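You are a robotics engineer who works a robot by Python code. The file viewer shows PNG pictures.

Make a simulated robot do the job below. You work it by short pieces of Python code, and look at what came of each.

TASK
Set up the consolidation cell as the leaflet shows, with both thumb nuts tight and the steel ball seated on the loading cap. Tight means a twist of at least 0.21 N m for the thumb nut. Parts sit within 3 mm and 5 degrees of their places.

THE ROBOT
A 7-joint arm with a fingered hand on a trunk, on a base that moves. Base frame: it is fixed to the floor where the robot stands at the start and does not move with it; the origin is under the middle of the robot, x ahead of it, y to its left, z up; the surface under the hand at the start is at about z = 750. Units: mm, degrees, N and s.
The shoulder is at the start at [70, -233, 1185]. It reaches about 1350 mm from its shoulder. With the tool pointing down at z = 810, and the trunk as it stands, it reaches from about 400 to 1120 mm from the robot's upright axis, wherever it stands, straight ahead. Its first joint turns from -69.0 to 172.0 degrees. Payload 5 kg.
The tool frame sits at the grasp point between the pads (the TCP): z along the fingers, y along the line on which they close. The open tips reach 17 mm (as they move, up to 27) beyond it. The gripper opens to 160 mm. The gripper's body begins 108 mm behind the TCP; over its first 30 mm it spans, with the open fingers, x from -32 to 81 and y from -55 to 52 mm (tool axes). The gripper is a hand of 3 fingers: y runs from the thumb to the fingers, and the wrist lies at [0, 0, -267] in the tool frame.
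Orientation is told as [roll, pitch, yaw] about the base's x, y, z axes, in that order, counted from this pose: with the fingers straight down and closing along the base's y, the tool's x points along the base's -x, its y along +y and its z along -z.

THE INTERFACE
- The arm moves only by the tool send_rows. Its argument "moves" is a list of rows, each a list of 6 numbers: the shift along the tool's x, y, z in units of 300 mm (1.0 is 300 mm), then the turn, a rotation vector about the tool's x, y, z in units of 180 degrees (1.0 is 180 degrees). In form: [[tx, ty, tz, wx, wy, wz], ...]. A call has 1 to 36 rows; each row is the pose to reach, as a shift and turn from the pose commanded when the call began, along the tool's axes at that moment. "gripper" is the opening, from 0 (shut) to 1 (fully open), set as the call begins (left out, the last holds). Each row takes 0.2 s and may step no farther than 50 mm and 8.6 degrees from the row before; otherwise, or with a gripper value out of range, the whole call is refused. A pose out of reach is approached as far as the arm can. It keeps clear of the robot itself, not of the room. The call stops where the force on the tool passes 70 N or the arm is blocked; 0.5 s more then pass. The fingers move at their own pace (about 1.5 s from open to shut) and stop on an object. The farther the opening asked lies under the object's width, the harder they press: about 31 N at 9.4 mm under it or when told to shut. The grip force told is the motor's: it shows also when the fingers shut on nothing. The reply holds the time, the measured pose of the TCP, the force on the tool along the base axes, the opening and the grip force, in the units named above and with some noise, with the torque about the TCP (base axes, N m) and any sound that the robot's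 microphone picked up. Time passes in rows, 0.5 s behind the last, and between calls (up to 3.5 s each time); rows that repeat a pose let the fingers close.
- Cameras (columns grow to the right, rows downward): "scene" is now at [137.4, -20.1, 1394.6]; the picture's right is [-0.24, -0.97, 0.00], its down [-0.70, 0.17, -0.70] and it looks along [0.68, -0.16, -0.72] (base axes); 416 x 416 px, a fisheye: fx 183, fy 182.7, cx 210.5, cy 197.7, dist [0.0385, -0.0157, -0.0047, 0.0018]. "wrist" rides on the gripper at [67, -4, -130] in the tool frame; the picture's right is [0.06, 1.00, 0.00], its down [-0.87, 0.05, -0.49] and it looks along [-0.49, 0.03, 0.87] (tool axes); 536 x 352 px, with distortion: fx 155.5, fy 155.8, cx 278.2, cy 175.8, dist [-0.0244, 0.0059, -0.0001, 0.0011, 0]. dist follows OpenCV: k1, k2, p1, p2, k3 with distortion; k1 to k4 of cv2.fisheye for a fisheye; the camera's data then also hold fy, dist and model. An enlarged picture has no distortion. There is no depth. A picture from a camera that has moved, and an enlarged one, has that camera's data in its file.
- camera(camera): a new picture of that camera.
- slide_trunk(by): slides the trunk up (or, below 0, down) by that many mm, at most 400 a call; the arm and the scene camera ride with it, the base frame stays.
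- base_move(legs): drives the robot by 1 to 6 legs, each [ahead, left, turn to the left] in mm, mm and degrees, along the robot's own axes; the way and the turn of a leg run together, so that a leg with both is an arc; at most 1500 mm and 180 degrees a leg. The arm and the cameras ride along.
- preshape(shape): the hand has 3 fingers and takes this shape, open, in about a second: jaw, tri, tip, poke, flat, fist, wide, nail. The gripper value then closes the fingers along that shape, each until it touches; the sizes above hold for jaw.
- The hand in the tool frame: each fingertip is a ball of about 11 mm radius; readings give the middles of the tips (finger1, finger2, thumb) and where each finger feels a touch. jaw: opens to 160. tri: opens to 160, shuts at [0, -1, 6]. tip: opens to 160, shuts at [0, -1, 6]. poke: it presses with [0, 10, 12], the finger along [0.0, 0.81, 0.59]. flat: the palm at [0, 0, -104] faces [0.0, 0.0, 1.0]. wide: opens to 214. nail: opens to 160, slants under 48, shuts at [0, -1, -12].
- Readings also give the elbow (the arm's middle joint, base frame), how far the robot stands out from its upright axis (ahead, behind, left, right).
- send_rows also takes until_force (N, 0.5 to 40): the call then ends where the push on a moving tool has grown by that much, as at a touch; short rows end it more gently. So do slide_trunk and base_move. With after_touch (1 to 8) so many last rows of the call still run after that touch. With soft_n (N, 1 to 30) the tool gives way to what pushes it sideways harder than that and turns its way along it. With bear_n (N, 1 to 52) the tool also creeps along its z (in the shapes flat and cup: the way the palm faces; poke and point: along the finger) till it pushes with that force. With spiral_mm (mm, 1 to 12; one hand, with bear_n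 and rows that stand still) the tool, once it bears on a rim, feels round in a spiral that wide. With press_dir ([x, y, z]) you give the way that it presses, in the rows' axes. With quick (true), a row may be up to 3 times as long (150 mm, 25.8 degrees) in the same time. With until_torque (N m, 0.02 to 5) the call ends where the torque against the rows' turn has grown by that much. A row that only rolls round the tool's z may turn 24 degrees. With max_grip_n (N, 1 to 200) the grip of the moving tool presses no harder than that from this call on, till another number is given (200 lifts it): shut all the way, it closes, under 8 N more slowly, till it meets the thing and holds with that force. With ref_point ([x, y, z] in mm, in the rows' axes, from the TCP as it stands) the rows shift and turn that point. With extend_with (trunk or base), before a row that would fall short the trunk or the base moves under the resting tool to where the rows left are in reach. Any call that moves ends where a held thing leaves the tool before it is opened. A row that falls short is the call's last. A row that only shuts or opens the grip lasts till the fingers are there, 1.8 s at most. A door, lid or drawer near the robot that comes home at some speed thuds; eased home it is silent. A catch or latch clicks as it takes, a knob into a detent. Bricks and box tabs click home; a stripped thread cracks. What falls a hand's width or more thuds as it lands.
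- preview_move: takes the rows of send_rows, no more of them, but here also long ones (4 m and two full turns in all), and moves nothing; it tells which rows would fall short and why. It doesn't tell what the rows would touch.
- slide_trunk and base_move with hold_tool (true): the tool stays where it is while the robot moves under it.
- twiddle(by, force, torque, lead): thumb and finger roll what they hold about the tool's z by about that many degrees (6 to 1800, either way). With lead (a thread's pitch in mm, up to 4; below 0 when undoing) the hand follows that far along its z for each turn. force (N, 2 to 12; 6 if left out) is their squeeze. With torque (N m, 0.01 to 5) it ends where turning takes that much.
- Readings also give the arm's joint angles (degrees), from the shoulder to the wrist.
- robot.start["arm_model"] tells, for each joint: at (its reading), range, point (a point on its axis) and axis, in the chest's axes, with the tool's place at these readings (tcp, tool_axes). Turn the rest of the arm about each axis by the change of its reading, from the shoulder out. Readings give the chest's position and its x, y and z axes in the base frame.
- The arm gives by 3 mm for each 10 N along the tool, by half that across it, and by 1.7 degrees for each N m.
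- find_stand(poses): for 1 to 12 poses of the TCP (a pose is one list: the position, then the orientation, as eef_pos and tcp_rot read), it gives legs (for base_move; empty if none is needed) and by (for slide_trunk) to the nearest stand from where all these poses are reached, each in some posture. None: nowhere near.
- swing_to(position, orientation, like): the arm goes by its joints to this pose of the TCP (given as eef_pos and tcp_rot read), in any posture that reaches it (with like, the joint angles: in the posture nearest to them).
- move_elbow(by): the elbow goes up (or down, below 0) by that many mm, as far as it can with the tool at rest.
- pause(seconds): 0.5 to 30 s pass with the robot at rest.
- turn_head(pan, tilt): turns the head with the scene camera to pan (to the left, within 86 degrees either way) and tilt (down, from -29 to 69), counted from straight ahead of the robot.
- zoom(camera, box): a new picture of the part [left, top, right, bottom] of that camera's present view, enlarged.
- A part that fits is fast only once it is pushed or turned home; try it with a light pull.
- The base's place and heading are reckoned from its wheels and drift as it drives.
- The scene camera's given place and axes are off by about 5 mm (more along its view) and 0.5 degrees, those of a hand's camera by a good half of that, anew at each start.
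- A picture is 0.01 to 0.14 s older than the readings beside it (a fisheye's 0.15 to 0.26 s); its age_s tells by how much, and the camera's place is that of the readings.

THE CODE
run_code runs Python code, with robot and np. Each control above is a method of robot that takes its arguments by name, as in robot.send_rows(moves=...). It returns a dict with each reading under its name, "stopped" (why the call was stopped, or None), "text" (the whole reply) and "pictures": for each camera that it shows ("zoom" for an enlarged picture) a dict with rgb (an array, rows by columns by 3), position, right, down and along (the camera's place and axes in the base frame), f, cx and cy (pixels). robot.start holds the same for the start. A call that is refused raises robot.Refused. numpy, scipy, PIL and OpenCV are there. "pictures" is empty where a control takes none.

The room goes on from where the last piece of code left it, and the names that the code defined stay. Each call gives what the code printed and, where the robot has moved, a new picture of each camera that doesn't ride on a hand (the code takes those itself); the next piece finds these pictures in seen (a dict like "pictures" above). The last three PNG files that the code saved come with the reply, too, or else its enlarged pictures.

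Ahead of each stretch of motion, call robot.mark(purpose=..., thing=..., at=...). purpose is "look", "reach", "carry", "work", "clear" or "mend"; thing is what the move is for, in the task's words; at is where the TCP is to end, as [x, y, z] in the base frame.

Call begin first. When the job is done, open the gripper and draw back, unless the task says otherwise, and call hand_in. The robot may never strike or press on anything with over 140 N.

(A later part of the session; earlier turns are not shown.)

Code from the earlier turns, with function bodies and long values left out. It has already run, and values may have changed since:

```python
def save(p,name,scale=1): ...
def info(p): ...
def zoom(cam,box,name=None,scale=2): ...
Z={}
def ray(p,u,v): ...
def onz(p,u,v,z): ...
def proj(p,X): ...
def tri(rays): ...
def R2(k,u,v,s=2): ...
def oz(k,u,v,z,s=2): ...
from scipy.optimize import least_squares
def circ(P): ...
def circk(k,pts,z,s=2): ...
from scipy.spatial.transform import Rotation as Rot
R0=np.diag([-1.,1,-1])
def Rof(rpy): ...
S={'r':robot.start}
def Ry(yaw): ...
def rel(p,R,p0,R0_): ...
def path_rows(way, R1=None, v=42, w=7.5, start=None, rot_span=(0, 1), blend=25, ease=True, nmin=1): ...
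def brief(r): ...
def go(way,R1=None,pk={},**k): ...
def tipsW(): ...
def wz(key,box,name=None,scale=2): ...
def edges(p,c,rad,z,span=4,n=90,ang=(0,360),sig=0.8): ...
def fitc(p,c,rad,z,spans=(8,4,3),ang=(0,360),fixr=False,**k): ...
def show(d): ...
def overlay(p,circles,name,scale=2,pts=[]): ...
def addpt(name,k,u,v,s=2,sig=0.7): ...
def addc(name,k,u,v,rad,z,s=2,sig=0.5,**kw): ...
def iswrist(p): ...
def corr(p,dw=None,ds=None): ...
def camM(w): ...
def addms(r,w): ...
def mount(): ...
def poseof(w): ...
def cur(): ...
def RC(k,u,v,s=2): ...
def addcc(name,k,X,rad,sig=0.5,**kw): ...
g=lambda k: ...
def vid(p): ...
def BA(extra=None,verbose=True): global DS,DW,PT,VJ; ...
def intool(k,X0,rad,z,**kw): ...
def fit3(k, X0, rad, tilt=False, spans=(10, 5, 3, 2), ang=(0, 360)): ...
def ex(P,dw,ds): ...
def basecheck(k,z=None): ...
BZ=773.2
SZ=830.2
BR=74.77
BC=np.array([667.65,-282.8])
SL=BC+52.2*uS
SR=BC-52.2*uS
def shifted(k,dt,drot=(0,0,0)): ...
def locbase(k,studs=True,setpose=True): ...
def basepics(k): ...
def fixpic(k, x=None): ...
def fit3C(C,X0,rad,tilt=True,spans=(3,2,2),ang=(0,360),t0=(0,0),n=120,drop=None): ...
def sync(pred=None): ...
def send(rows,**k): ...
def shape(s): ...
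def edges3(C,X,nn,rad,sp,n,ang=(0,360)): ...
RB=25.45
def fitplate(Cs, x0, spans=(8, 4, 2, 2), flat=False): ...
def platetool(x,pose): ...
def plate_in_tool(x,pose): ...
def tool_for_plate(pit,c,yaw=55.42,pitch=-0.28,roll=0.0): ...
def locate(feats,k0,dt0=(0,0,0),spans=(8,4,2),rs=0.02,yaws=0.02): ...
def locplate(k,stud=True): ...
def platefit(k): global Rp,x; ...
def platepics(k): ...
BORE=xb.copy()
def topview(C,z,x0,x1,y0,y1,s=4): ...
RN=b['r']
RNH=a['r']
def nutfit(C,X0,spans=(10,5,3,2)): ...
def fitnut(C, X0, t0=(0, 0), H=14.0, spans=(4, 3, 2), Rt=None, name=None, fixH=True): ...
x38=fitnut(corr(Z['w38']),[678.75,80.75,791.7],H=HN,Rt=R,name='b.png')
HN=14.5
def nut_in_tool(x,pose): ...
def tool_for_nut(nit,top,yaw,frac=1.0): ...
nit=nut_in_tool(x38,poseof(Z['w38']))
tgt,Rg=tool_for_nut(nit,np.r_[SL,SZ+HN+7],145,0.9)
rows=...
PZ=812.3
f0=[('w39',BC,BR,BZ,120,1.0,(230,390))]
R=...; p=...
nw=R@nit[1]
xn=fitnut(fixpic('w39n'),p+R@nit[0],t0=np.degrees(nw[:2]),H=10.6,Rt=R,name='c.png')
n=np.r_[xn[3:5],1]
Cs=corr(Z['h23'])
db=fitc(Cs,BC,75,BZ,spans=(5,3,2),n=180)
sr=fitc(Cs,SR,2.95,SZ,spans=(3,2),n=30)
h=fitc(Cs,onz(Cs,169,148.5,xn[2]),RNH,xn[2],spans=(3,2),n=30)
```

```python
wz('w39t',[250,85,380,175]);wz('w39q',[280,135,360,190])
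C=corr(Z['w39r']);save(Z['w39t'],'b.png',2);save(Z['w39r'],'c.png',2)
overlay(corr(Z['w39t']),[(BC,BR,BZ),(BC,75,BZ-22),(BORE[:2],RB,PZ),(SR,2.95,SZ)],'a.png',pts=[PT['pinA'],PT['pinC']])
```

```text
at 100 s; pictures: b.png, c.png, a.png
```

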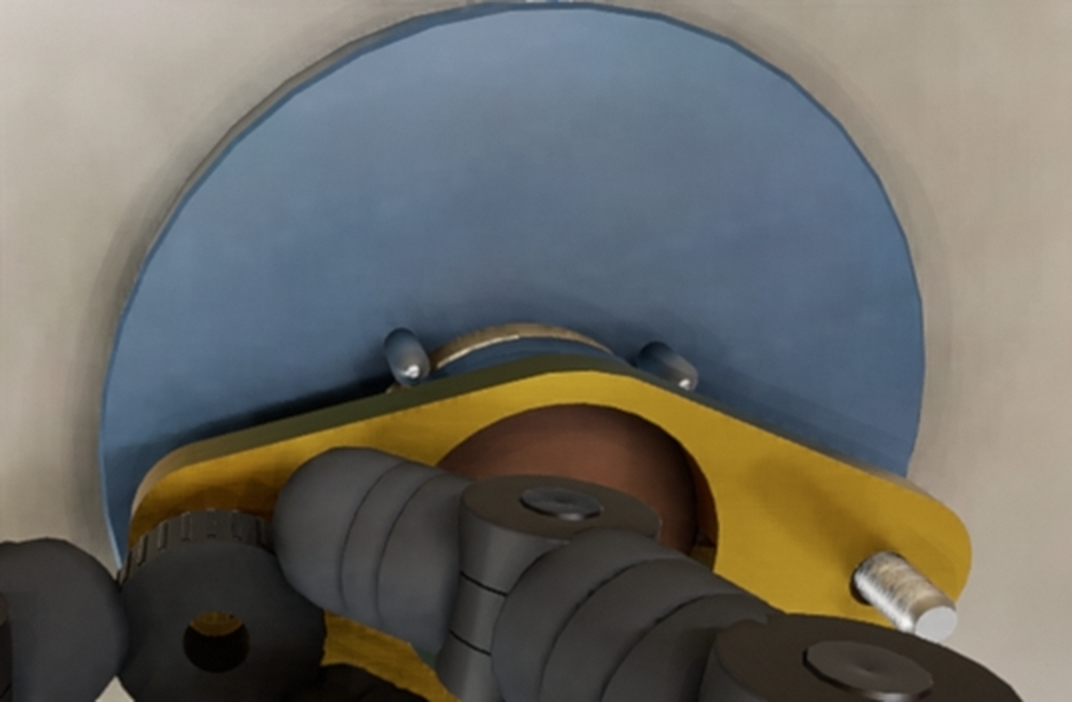

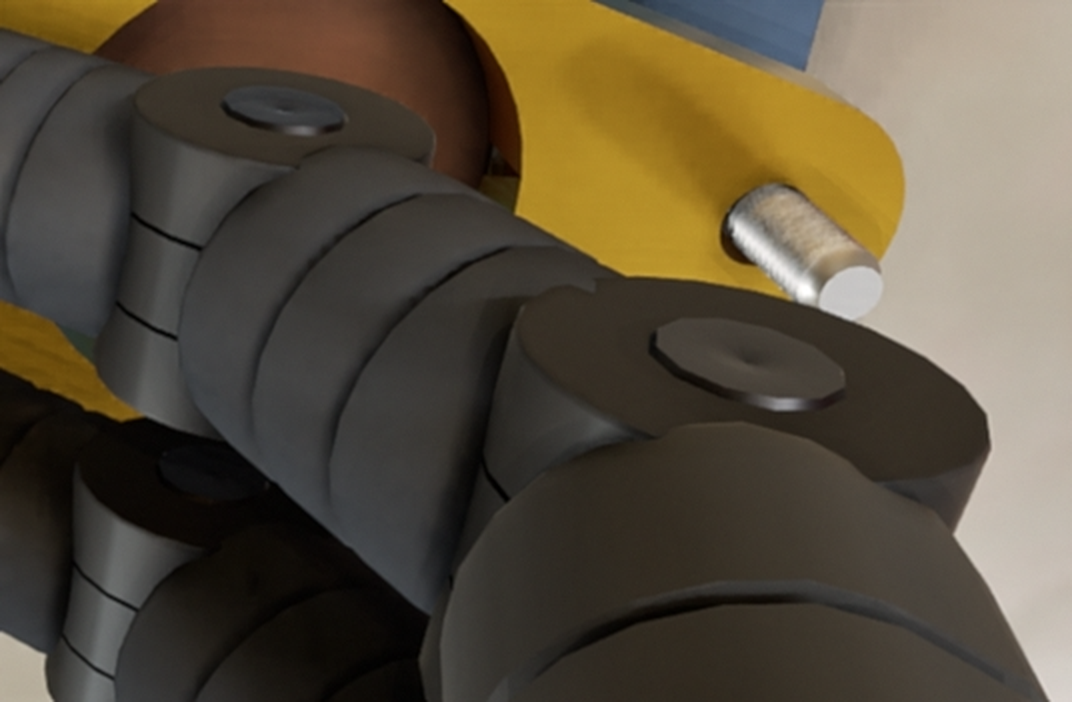

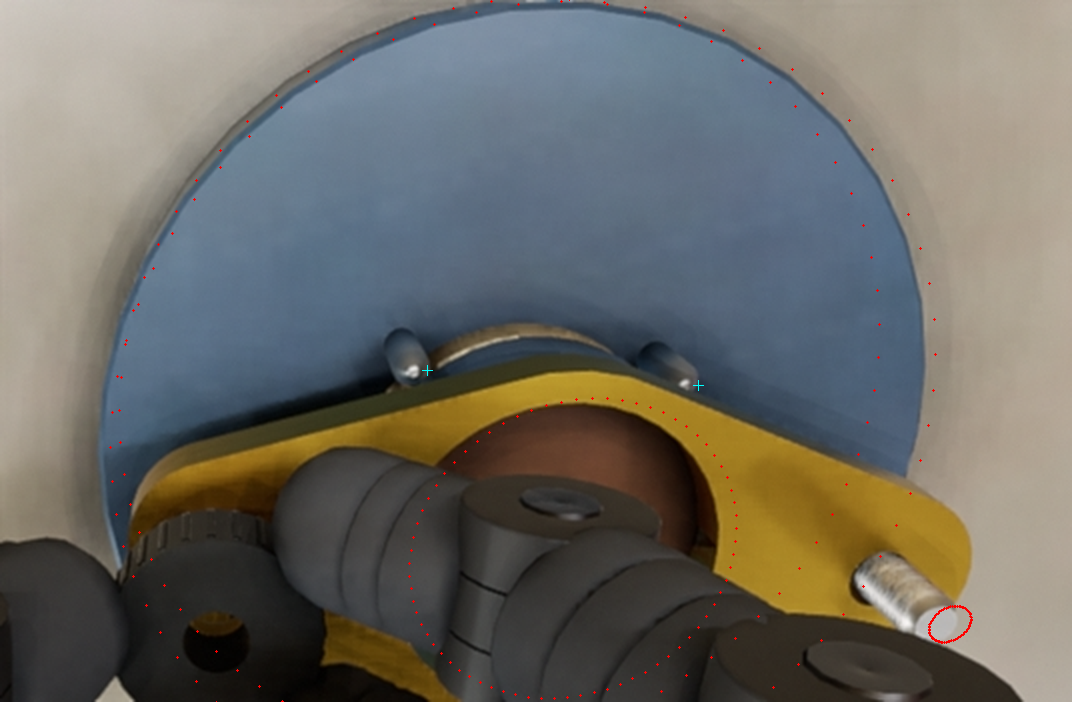

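```python
def locate(feats,k0,dt0=(0,0,0),spans=(8,4,2),rs=0.02,yaws=0.02,pts=()):
    x=np.r_[dt0,0,0,0].astype(float)
    def pres(x): 
        return np.concatenate([np.zeros(0)]+[(onz(shifted(k,x[:3],x[3:]),(u+.5)/2-.5,(v+.5)/2-.5,X[2])[:2]-X[:2])*w for k,u,v,X,w in pts])
    if len(pts): x[:3]=least_squares(lambda d:np.r_[pres(np.r_[d,0,0,0]),d*0.1],x[:3]).x
    for sp in spans:
        EE=[edges(shifted(f[0],x[:3],x[3:]),f[1],f[2],f[3],span=sp*(f[7] if len(f)>7 else 1),n=f[4],ang=f[6] if len(f)>6 else (0,360)) for f in feats]
        def res(x,split=False):
            out=[]
            for f,E in zip(feats,EE):
                if len(E)==0: out.append(np.zeros(0));continue
                C=shifted(f[0],x[:3],x[3:]);D=C['along']+np.outer((E[:,0]-C['cx'])/C['f'],C['right'])+np.outer((E[:,1]-C['cy'])/C['f'],C['down'])
                P=C['position']+D*((f[3]-C['position'][2])/D[:,2])[:,None]
                out.append((np.linalg.norm(P[:,:2]-f[1],axis=1)-f[2])*(1 if split else f[5]))
            if split: return out
            o=np.concatenate(out);o=np.sign(o)*0.2*np.sqrt(np.log1p((o/0.2)**2))
            return np.concatenate([o,pres(x),x[:3]*0.1,x[3:5]/rs*0.15,x[5:]/yaws*0.15])
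        x=least_squares(res,x).x
    p,R=poseof(Z[k0]);c=Z[k0]['position'];Rr=Rot.from_rotvec(np.radians(x[3:])).as_matrix()
    p=c+x[:3]+Rr@(p-c);R=Rr@R
    print(' locate dt',x[:3],'drot',x[3:],'TCP',p,Rot.from_matrix(R@R0).as_euler('xyz',degrees=True),[(len(o),float(np.median(o).round(2)),float(np.median(np.abs(o)).round(2))) for o in res(x,True) if len(o)],pres(x))
    S['fix']=x;return p,R
locate([('w35',BC,BR,BZ,70,1.0,(125,220)),('w35',BC,BR,BZ,70,1.0,(250,345)),('w35a',SR,2.95,SZ,40,1.0,(0,360),2),('w35b',SL,2.95,SZ,40,1.0,(0,360),2)],'w35',dt0=(-.35,-.4,-1.6),spans=(3,2))
xb,E=fit3C(fixpic('w35z'),np.r_[BC,812.3],RB,tilt=False,spans=(6,3,2));BORE=xb[:3].copy();PZ=BORE[2]
pts=[('w39t',413,372,PT['pinA'],1.5),('w39t',684,383,PT['pinC'],1.0),('w39r',849,292,np.r_[SR,SZ],2)]
p,R=locate([('w39t',BC,BR,BZ,40,1.0,(235,300)),('w39t',BC,BR,BZ,20,1.0,(30,60)),('w39t',BORE[:2],RB,PZ,40,1,(255,380))],'w39',spans=(3,2,2),pts=pts);S['pose']=(p,R)
nw=R@nit[1]
xn=fitnut(fixpic('w39n'),p+R@nit[0],t0=np.degrees(nw[:2]),H=10.6,Rt=R);print(R.T@(xn[:3]-p))
n=np.r_[xn[3:5],1];print('bottom - stud',xn[:3]-HN*n-np.r_[SL,SZ],'by first fit',p+R@(nit[0]-HN*nit[1])-np.r_[SL,SZ])
overlay(fixpic('w39t'),[(BC,BR,BZ),(BORE[:2],RB,PZ),(SR,2.95,SZ)],'a.png',pts=[PT['pinA'],PT['pinC']])
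# nut hole by both cameras
Cw=fixpic('w39n');q=proj(Cw,xn[:3]);Cs2=dict(Cs);Cs2['position']=Cs['position']-np.r_[sr['c']-SR,0];q2=proj(Cs,np.r_[h['c'],h['z']])
X,e=tri([ray(Cw,*q),ray(Cs2,*q2)]);print('stereo top',X,e,X[:2]-SL,R.T@(X-p))
```

```text
locate dt [-0.34 -0.39 -1.57] drot [ 0.04  0.03 -0.03] TCP [ 669.21 -280.66  858.77] [ 0.28  0.14 55.34] [(58, -0.0, 0.11), (70, 0.05, 0.1), (29, -0.04, 0.22), (39, 0.02, 0.11)] []
  centre [ 668.18 -281.63  812.84] normal tilt xy [0. 0.] med 0.085 119
 locate dt [-1.19 -1.88 -0.32] drot [ 0.01 -0.01 -0.02] TCP [ 700.43 -239.38  855.25] [  0.58  -1.56 145.04] [(40, 0.04, 0.07), (20, 0.03, 0.08), (13, -0.05, 0.24)] [-0.41  0.31  0.44  0.09  0.41  0.16]
  nut [ 699.2  -240.64  849.26] tilt [ 0.58 -1.79] H 10.6 [(32, -0.01, 0.02), (30, -0.01, 0.03), (39, 0.07, 0.07), (29, -0.02, 0.05)]
[-0.12  1.68  6.01]
bottom - stud [ 1.78 -0.37  4.56] by first fit [ 2.47 -1.1   5.82]
stereo top [ 698.88 -240.57  848.63] [0.11479661020408466, 0.11479661020410771] [ 1.6  -0.75] [-0.42  1.8   6.65]
at 100 s; pictures: a.png
```

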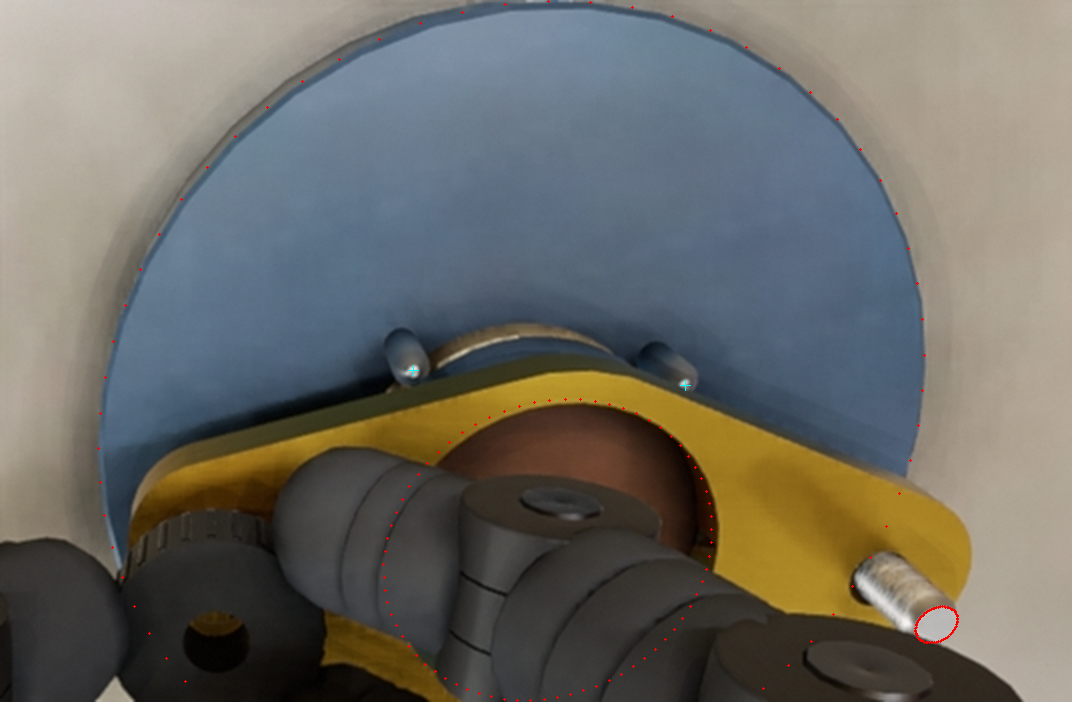

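```python
PZ=814.3;BORE=np.r_[BC+[0.1,0.4],PZ]
nit=(np.array([-0.1,1.7,5.9]),nit[1])
p,R=cur();d=np.array([-1.8,0.55,0])
rows=[rel(p+d+[0,0,-h],R,p,R) for h in (0.5,2,3.5,5,6.5,8,9.5,11,12.5,14,15.5,17,18.5,20)]
r=send(rows,until_force=2.5)
def scenenut(k,S_,other,z0,name='b.png'):
    Z[k]=zoom('scene',[216,174,256,214]);Cs=corr(Z[k])
    db=fitc(Cs,BC,75,BZ,spans=(5,3,2),n=180);off=db['c']-BC
    Cs['position']=Cs['position']-np.r_[off,0]
    overlay(Cs,[(S_,4.2,z0),(S_,RN,z0)],name,scale=3);S['Cs']=Cs;return Cs
wz('w40t',[240,85,390,195]);wz('w40n',[225,130,325,200],'a.png')
p,R=cur();Cs=scenenut('h24',SL,SR,p[2]-5.9)
```

```text
{'time_s': 101.2, 'stopped': "stopped in row 6: the force on the tool changed by as much as was asked; the commanded pose now lies on the row's line, as far along as the tool got", 'eef_pos': [698.5, -238.6, 852.9], 'tcp_rot': [0.5, -1.5, 145.0], 'contact_force': [0.1, 0.2, 0.1], 'moment': [0.05, -0.01, 0.01], 'width': 17.1, 'grasp_force': 8.4, 'fingertips': [[15.0, 18.7, 5.9], [-14.8, 19.1, 6.9], [-0.9, -20.2, 5.1]], 'joint angles': [118.0, 39.6, -125.5, 113.8, -66.6, 14.1, -74.9]}
   > touch: [[9.3, 12.1, 6.3], [-11.8, 12.0, 5.5], [0.1, -10.8, 5.0]]
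   > joints allow a turn about the tool's z of: [250.0, -100.0]
   > stopped in row 6: the force on the tool changed by as much as was asked; the commanded pose now lies on the row's line, as far along as the tool got
  pose [ 698.99 -237.11  853.06] [  0.51  -1.51 144.99]
at 101 s; pictures: scene, a.png, b.png
```

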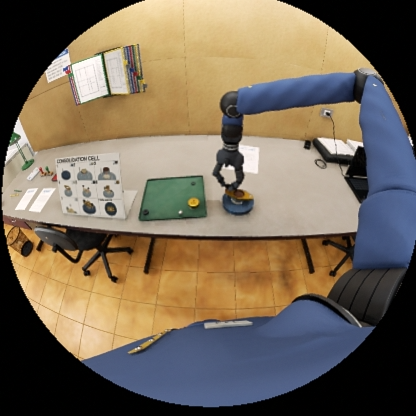

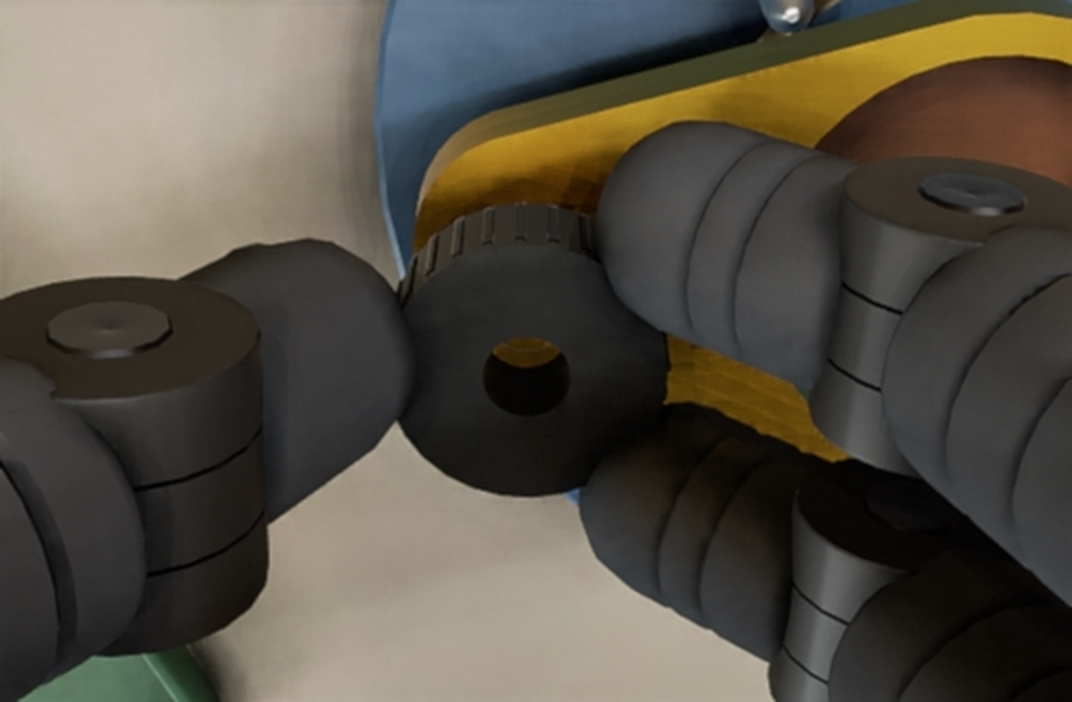

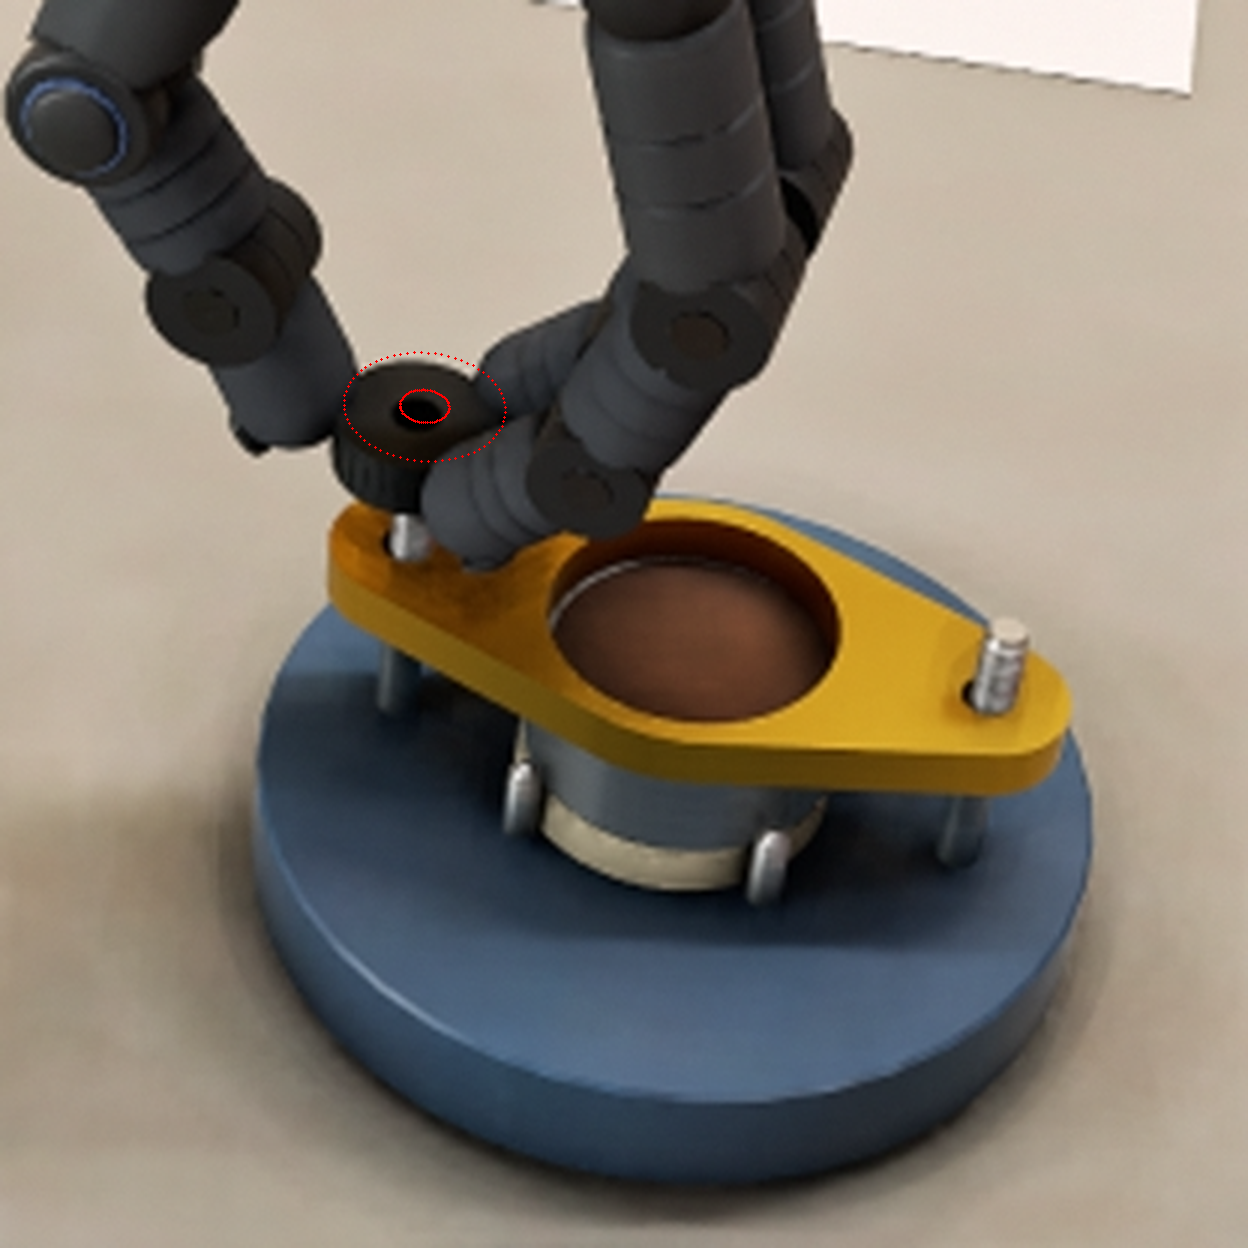

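```python
def autopts(kref,k,pts,win=14):
    # follow hand-picked points from picture kref into picture k by patch matching
    out=[]
    A=np.asarray(Z[kref]['rgb']).astype(np.uint8);B=np.asarray(Z[k]['rgb']).astype(np.uint8)
    for (_,u,v,X,w) in pts:
        out.append(None)
    return out
save(Z['w40t'],'a.png',2)
overlay(corr(Z['w40t']),[(BC,BR,BZ),(BORE[:2],RB,PZ),(SR,2.95,SZ)],'b.png',pts=[PT['pinA'],PT['pinC']])
```

```text
at 101 s; pictures: a.png, b.png
```

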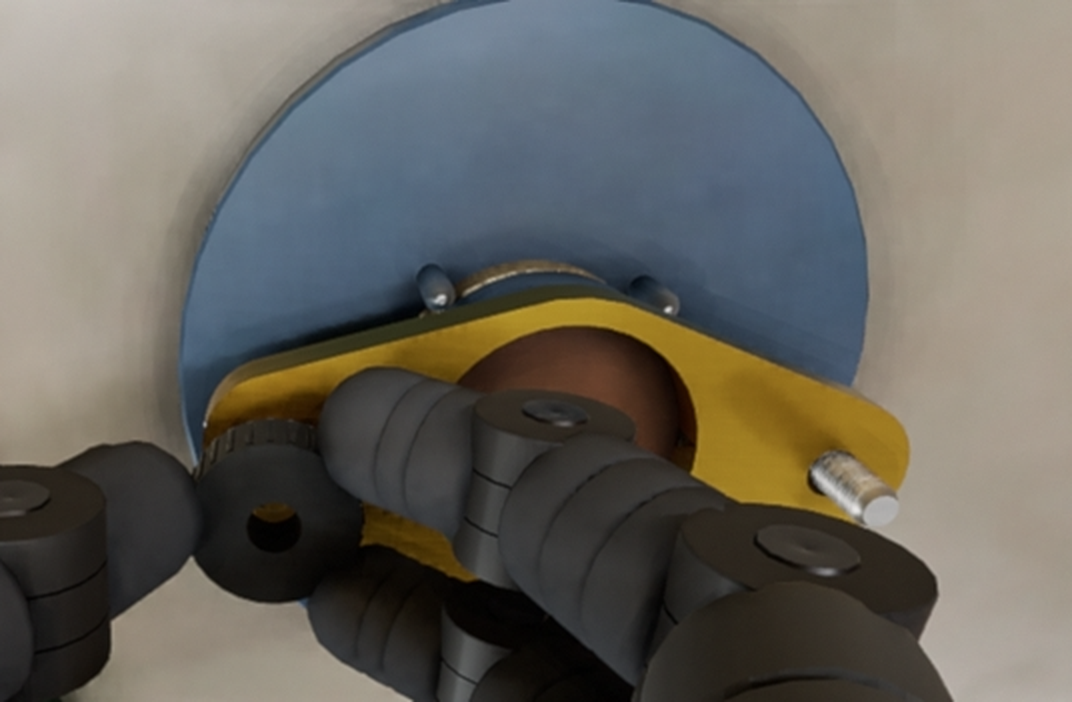

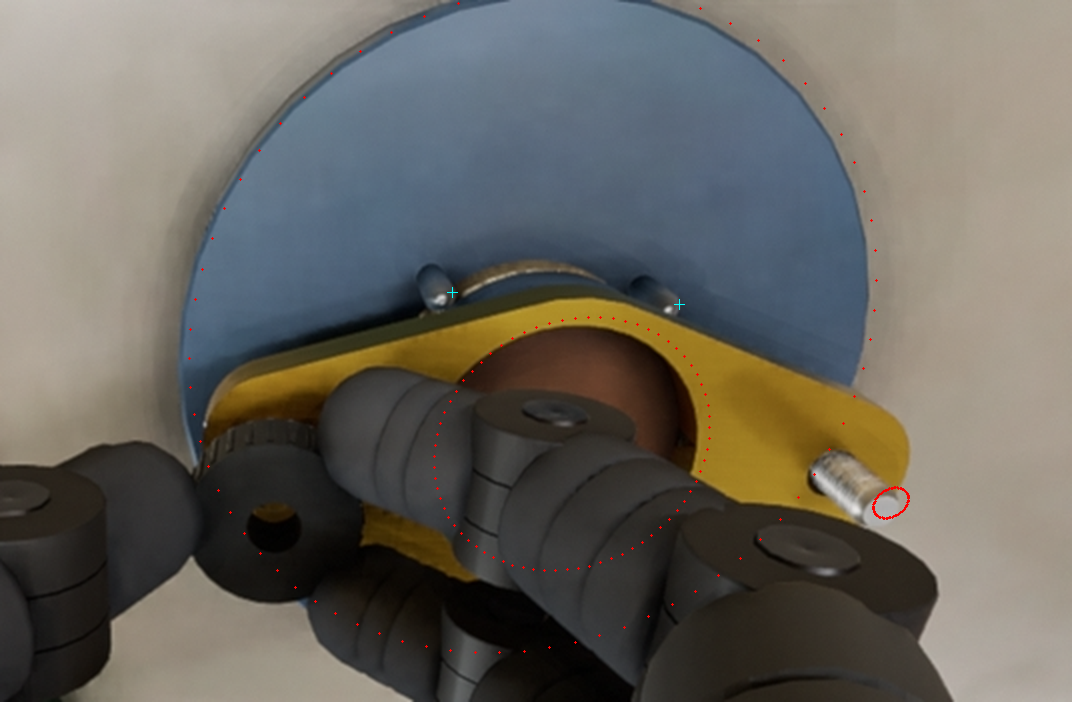

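```python
pts=[('w40t',440,300,PT['pinA'],1.5),('w40t',669,309,PT['pinC'],1.0),('w40t',880,511,np.r_[SR,SZ],2)]
p,R=locate([('w40t',BC,BR,BZ,40,1.0,(235,290)),('w40t',BC,BR,BZ,20,1.0,(30,60)),('w40t',BORE[:2],RB,PZ,40,1,(255,380))],'w40t',spans=(3,2,2),pts=pts);S['pose']=(p,R)
def nutstereo(kn,Cs,S_):
    p,R=cur();nw=R@nit[1];Cw=fixpic(kn)
    xn=fitnut(Cw,p+R@nit[0],t0=np.degrees(nw[:2]),H=10.6,Rt=R);print('  tool',R.T@(xn[:3]-p),'top-stud',xn[:2]-S_)
    h=fitc(Cs,xn[:2],RNH,xn[2],spans=(4,3,2),n=30);print('  scene',show(h),h['c']-S_)
    X,e=tri([ray(Cw,*proj(Cw,xn[:3])),ray(Cs,*proj(Cs,np.r_[h['c'],h['z']]))]);print('  stereo top',X,np.round(e,2),X[:2]-S_,'tool',R.T@(X-p));return xn,X
xn,X=nutstereo('w40n',Cs,SL)
# where the stud itself stands in the scene picture
overlay(Cs,[(SL,4,PZ),(SL,4,PZ+6),(SR,4,PZ),(SR,2.95,SZ),(BORE[:2],RB,PZ)],'a.png',scale=3)
```

```text
locate dt [-0.52 -2.65 -1.68] drot [ 0.04 -0.   -0.02] TCP [ 698.98 -238.17  851.56] [  0.48  -1.54 144.96] [(40, 0.08, 0.09), (17, -0.07, 0.1), (40, -0.1, 0.1)] [-0.16  0.36  0.4  -0.22  0.34  0.03]
  nut [ 697.74 -239.3   845.95] tilt [ 0.24 -1.2 ] H 10.6 [(32, -0.01, 0.02), (25, -0.01, 0.02), (39, 0.08, 0.08), (30, -0.0, 0.05)]
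  tool [-0.22  1.6   5.63] top-stud [0.46 0.52]
  scene {'c': array([ 696.84, -238.35]), 'r': 4.25, 'z': np.float64(845.949148193786), 'med': 0.025, 'n': 30} [-0.44  1.47]
  stereo top [ 697.5  -238.86  845.2 ] [0.24 0.24] [0.22 0.96] tool [-0.65  1.37  6.4 ]
at 101 s; pictures: a.png
```

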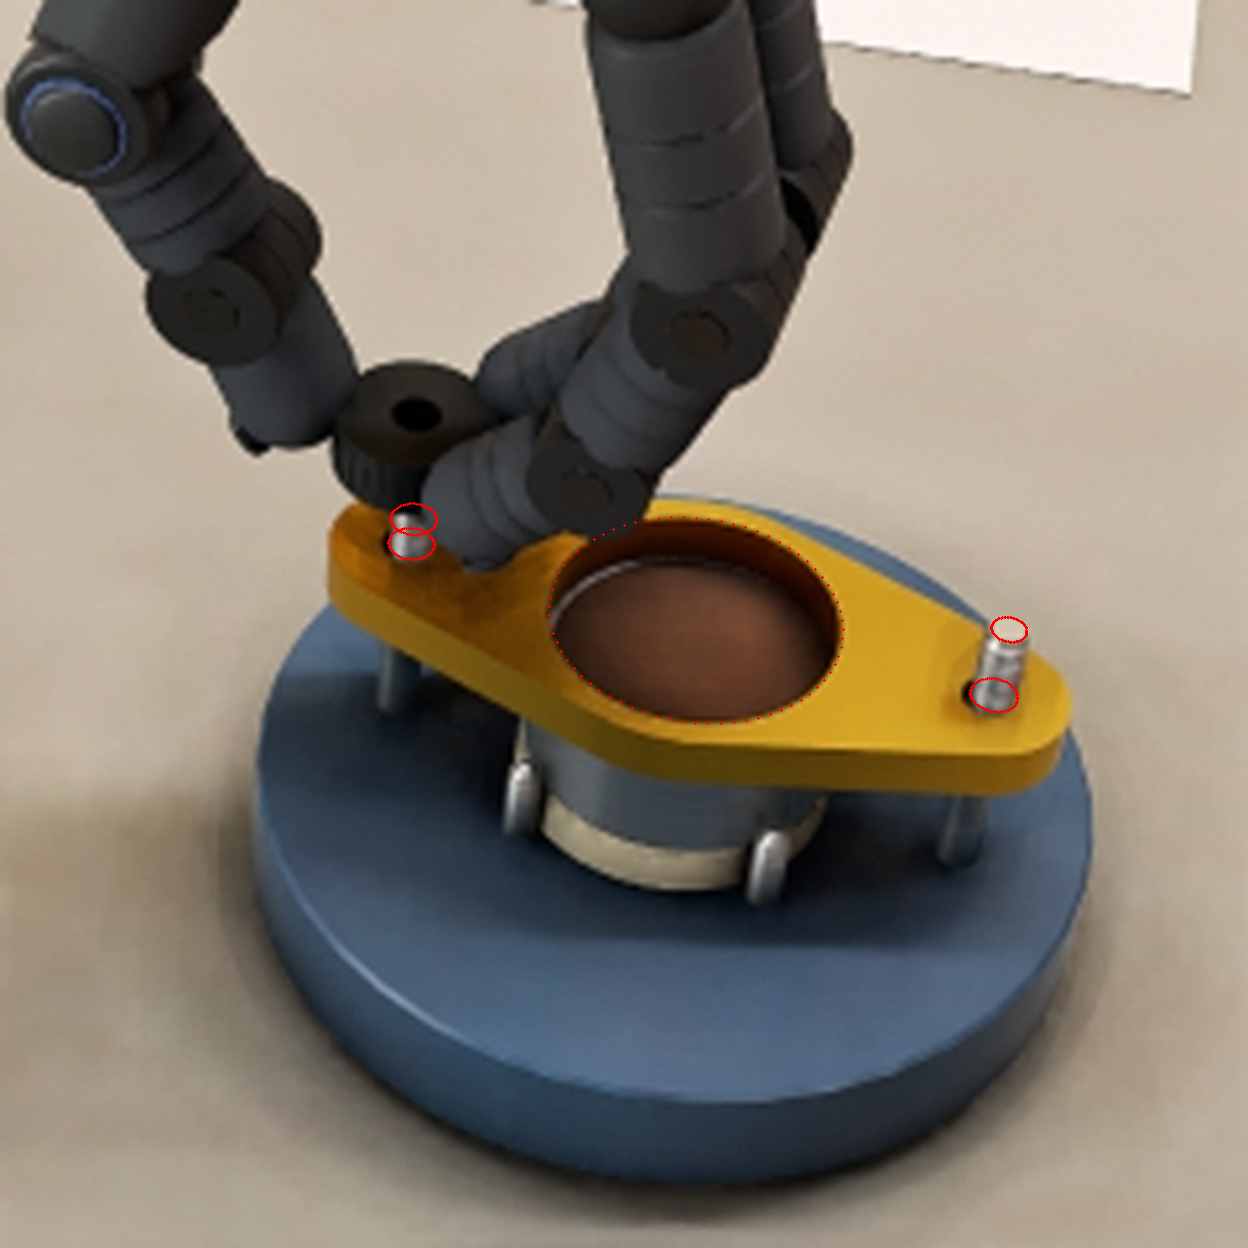

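```python
robot.mark(purpose='work',thing='thumb nut',at=[float(SL[0]),float(SL[1]),849])
def turn(deg,ref,shift=(0,0,0),step=8.0,lead=1.25,pre=0,**k):
    p,R=cur();ax=R.T@np.array([0,0,-1.]);n=int(np.ceil(abs(deg)/step));sh=R.T@np.asarray(shift,float)/300
    rows=[list(sh)+[0,0,0]]*pre
    for i in range(1,n+1):
        a=deg*i/n;aw=(a+180)%360-180 if abs(a)>180 else a
        rows.append(list(sh+ax*lead*a/360/300)+list(ax*a/180))
    r=robot.send_rows(moves=[[float(x) for x in q] for q in rows],ref_point=[float(a) for a in ref],**k);S['r']=r;brief(r);sync();return r
r=turn(180,[-0.3,1.6,14],shift=(-0.2,-0.7,-1.0),pre=3,bear_n=3,until_torque=0.15)
wz('w41t',[150,85,330,215],'a.png');wz('w41n',[225,130,325,200],'c.png')
p,R=cur();Cs=scenenut('h25',SL,SR,p[2]-6.2)
```

```text
{'time_s': 106.8, 'stopped': None, 'eef_pos': [694.1, -239.5, 841.0], 'tcp_rot': [0.6, -1.3, -34.9], 'contact_force': [0.9, -1.8, 2.8], 'moment': [-0.01, -0.01, 0.04], 'width': 16.6, 'grasp_force': 9.3, 'fingertips': [[15.0, 18.7, 5.9], [-15.1, 18.3, 6.5], [-0.9, -20.2, 5.1]], 'joint angles': [104.9, 44.8, -107.4, 115.0, -79.3, 5.0, 104.1]}
   > touch: [[8.8, 11.9, 6.5], [-10.7, 11.9, 6.6], [-0.2, -11.5, 5.5]]
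   > joints allow a turn about the tool's z of: [70.0, -280.0]
  pose [ 694.46 -239.23  840.71] [  0.53  -1.28 -34.92]
at 107 s; pictures: scene, a.png, c.png, b.png
```

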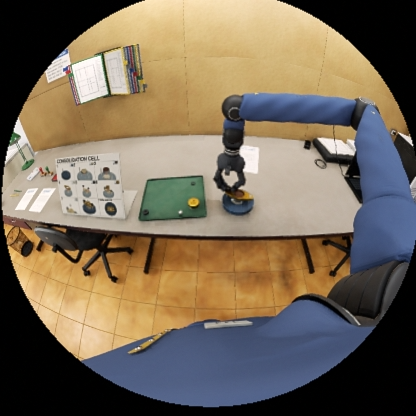

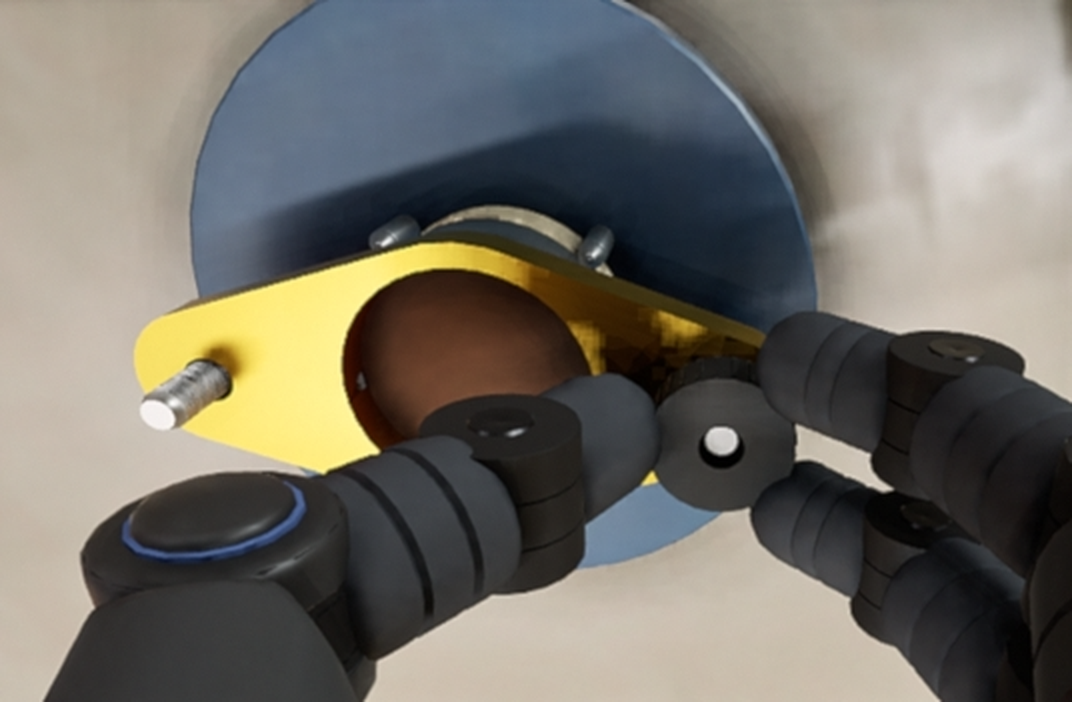

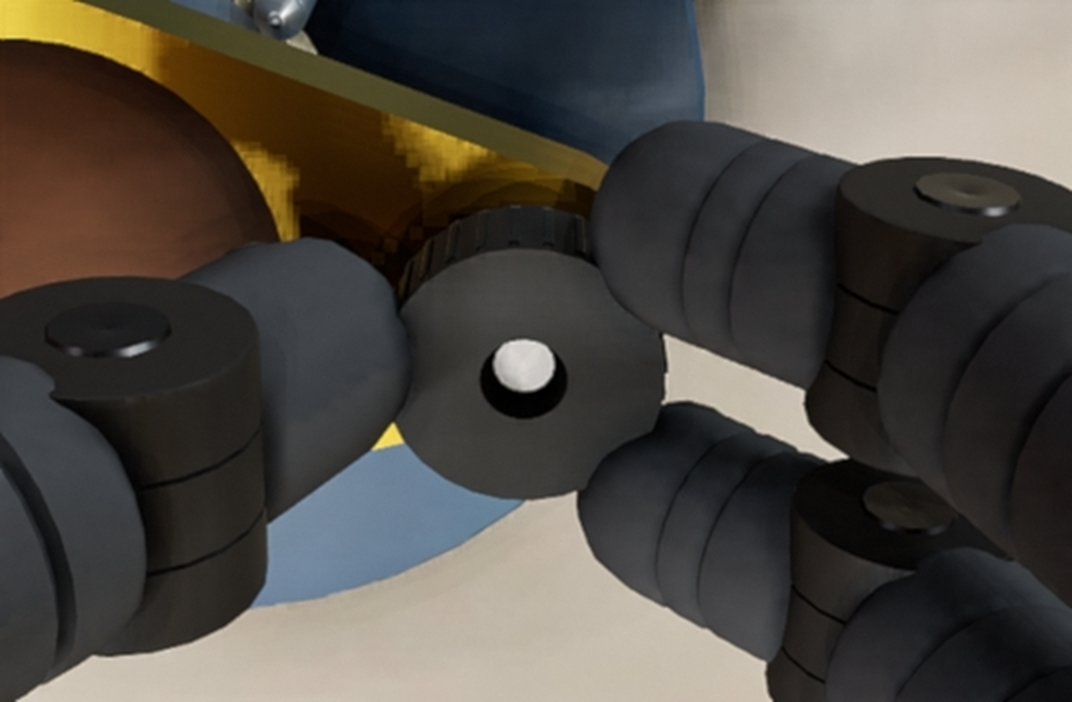

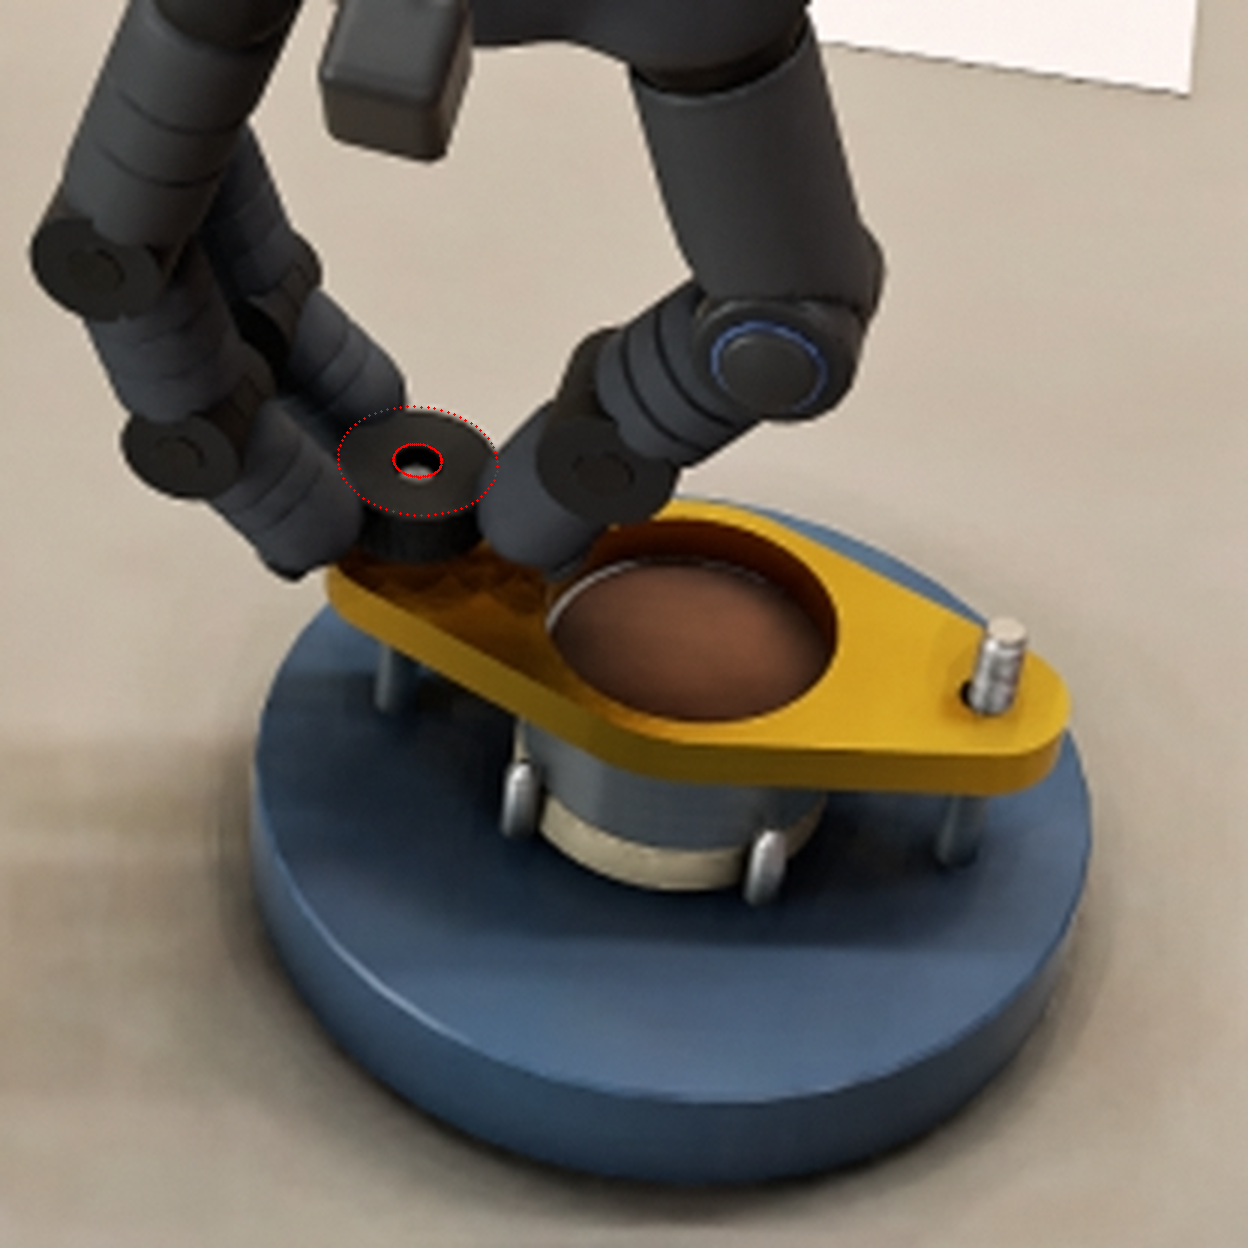

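```python
def nutheight(k,box=[225,130,325,200],name='a.png',z0=None):
    wz(k,box,name);C=corr(Z[k]);p,R=poseof(Z[k])
    X0=p+R@np.array([-0.4,1.4,5.7 if z0 is None else z0])
    xo,E=fit3C(C,X0,RN,tilt=False,spans=(10,5,3,2))
    xh,E=fit3C(C,xo[:3],RNH,tilt=False,spans=(3,2),n=40)
    # the stud's top lies on the nut's axis: its depth follows from the parallax
    d=fitc(C,xo[:2],2.95,xo[2]-4,spans=(7,4,2),n=40);o,dd=ray(C,*proj(C,np.r_[d['c'],d['z']]));o2,d2=ray(C,*proj(C,xh[:3]));Xh=o2+d2*(xo[2]-o2[2])/d2[2]
    s=((Xh[:2]-o[:2])@dd[:2])/(dd[:2]@dd[:2]);zs=(o+dd*s)[2]
    print('  nut top in tool',R.T@(xo[:3]-p),'above stud top by',(xo[2]-zs).round(2),show(d));return xo[2]-zs
h0=nutheight('w42')
r=robot.twiddle(by=360,force=6,torque=0.06,lead=1.25);S['r']=r;brief(r);sync()
h1=nutheight('w43',name='b.png')
Z['h26']=zoom('scene',[216,178,250,212],'c.png')
```

```text
centre [ 695.9  -238.01  835.5 ] normal tilt xy [0. 0.] med 0.056 93
  centre [ 695.03 -237.43  837.5 ] normal tilt xy [0. 0.] med 0.026 38
  nut top in tool [-0.24  1.36  4.94] above stud top by 3.13 {'c': array([ 696.28, -238.28]), 'r': 3.01, 'z': np.float64(831.497657407667), 'med': 0.042, 'n': 40}
{'time_s': 132.7, 'stopped': None, 'eef_pos': [695.8, -239.3, 839.5], 'tcp_rot': [0.2, -1.2, -35.0], 'contact_force': [-1.0, -0.7, -0.3], 'moment': [-0.02, 0.01, -0.01], 'width': 25.6, 'grasp_force': 0.0, 'fingertips': [[14.2, 23.4, 6.3], [-14.6, 22.4, 7.2], [0.4, -25.3, 4.5]], 'joint angles': [100.1, 45.3, -101.0, 114.2, -83.8, 3.4, 103.5]}
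   > mean force: [-0.41, -0.04, -0.29]
   > fingers rolled: 360.0
   > strokes: 3
  pose [ 695.82 -238.94  838.34] [  0.17  -1.17 -34.99]
  centre [ 695.56 -238.52  832.43] normal tilt xy [0. 0.] med 0.056 112
  centre [ 695.95 -238.81  831.85] normal tilt xy [0. 0.] med 0.04 35
  nut top in tool [ 0.35 -0.12  4.74] above stud top by 2.34 {'c': array([ 696.39, -239.14]), 'r': 3.09, 'z': np.float64(828.4293716856891), 'med': 0.011, 'n': 40}
at 133 s; pictures: scene, a.png, b.png, c.png
```

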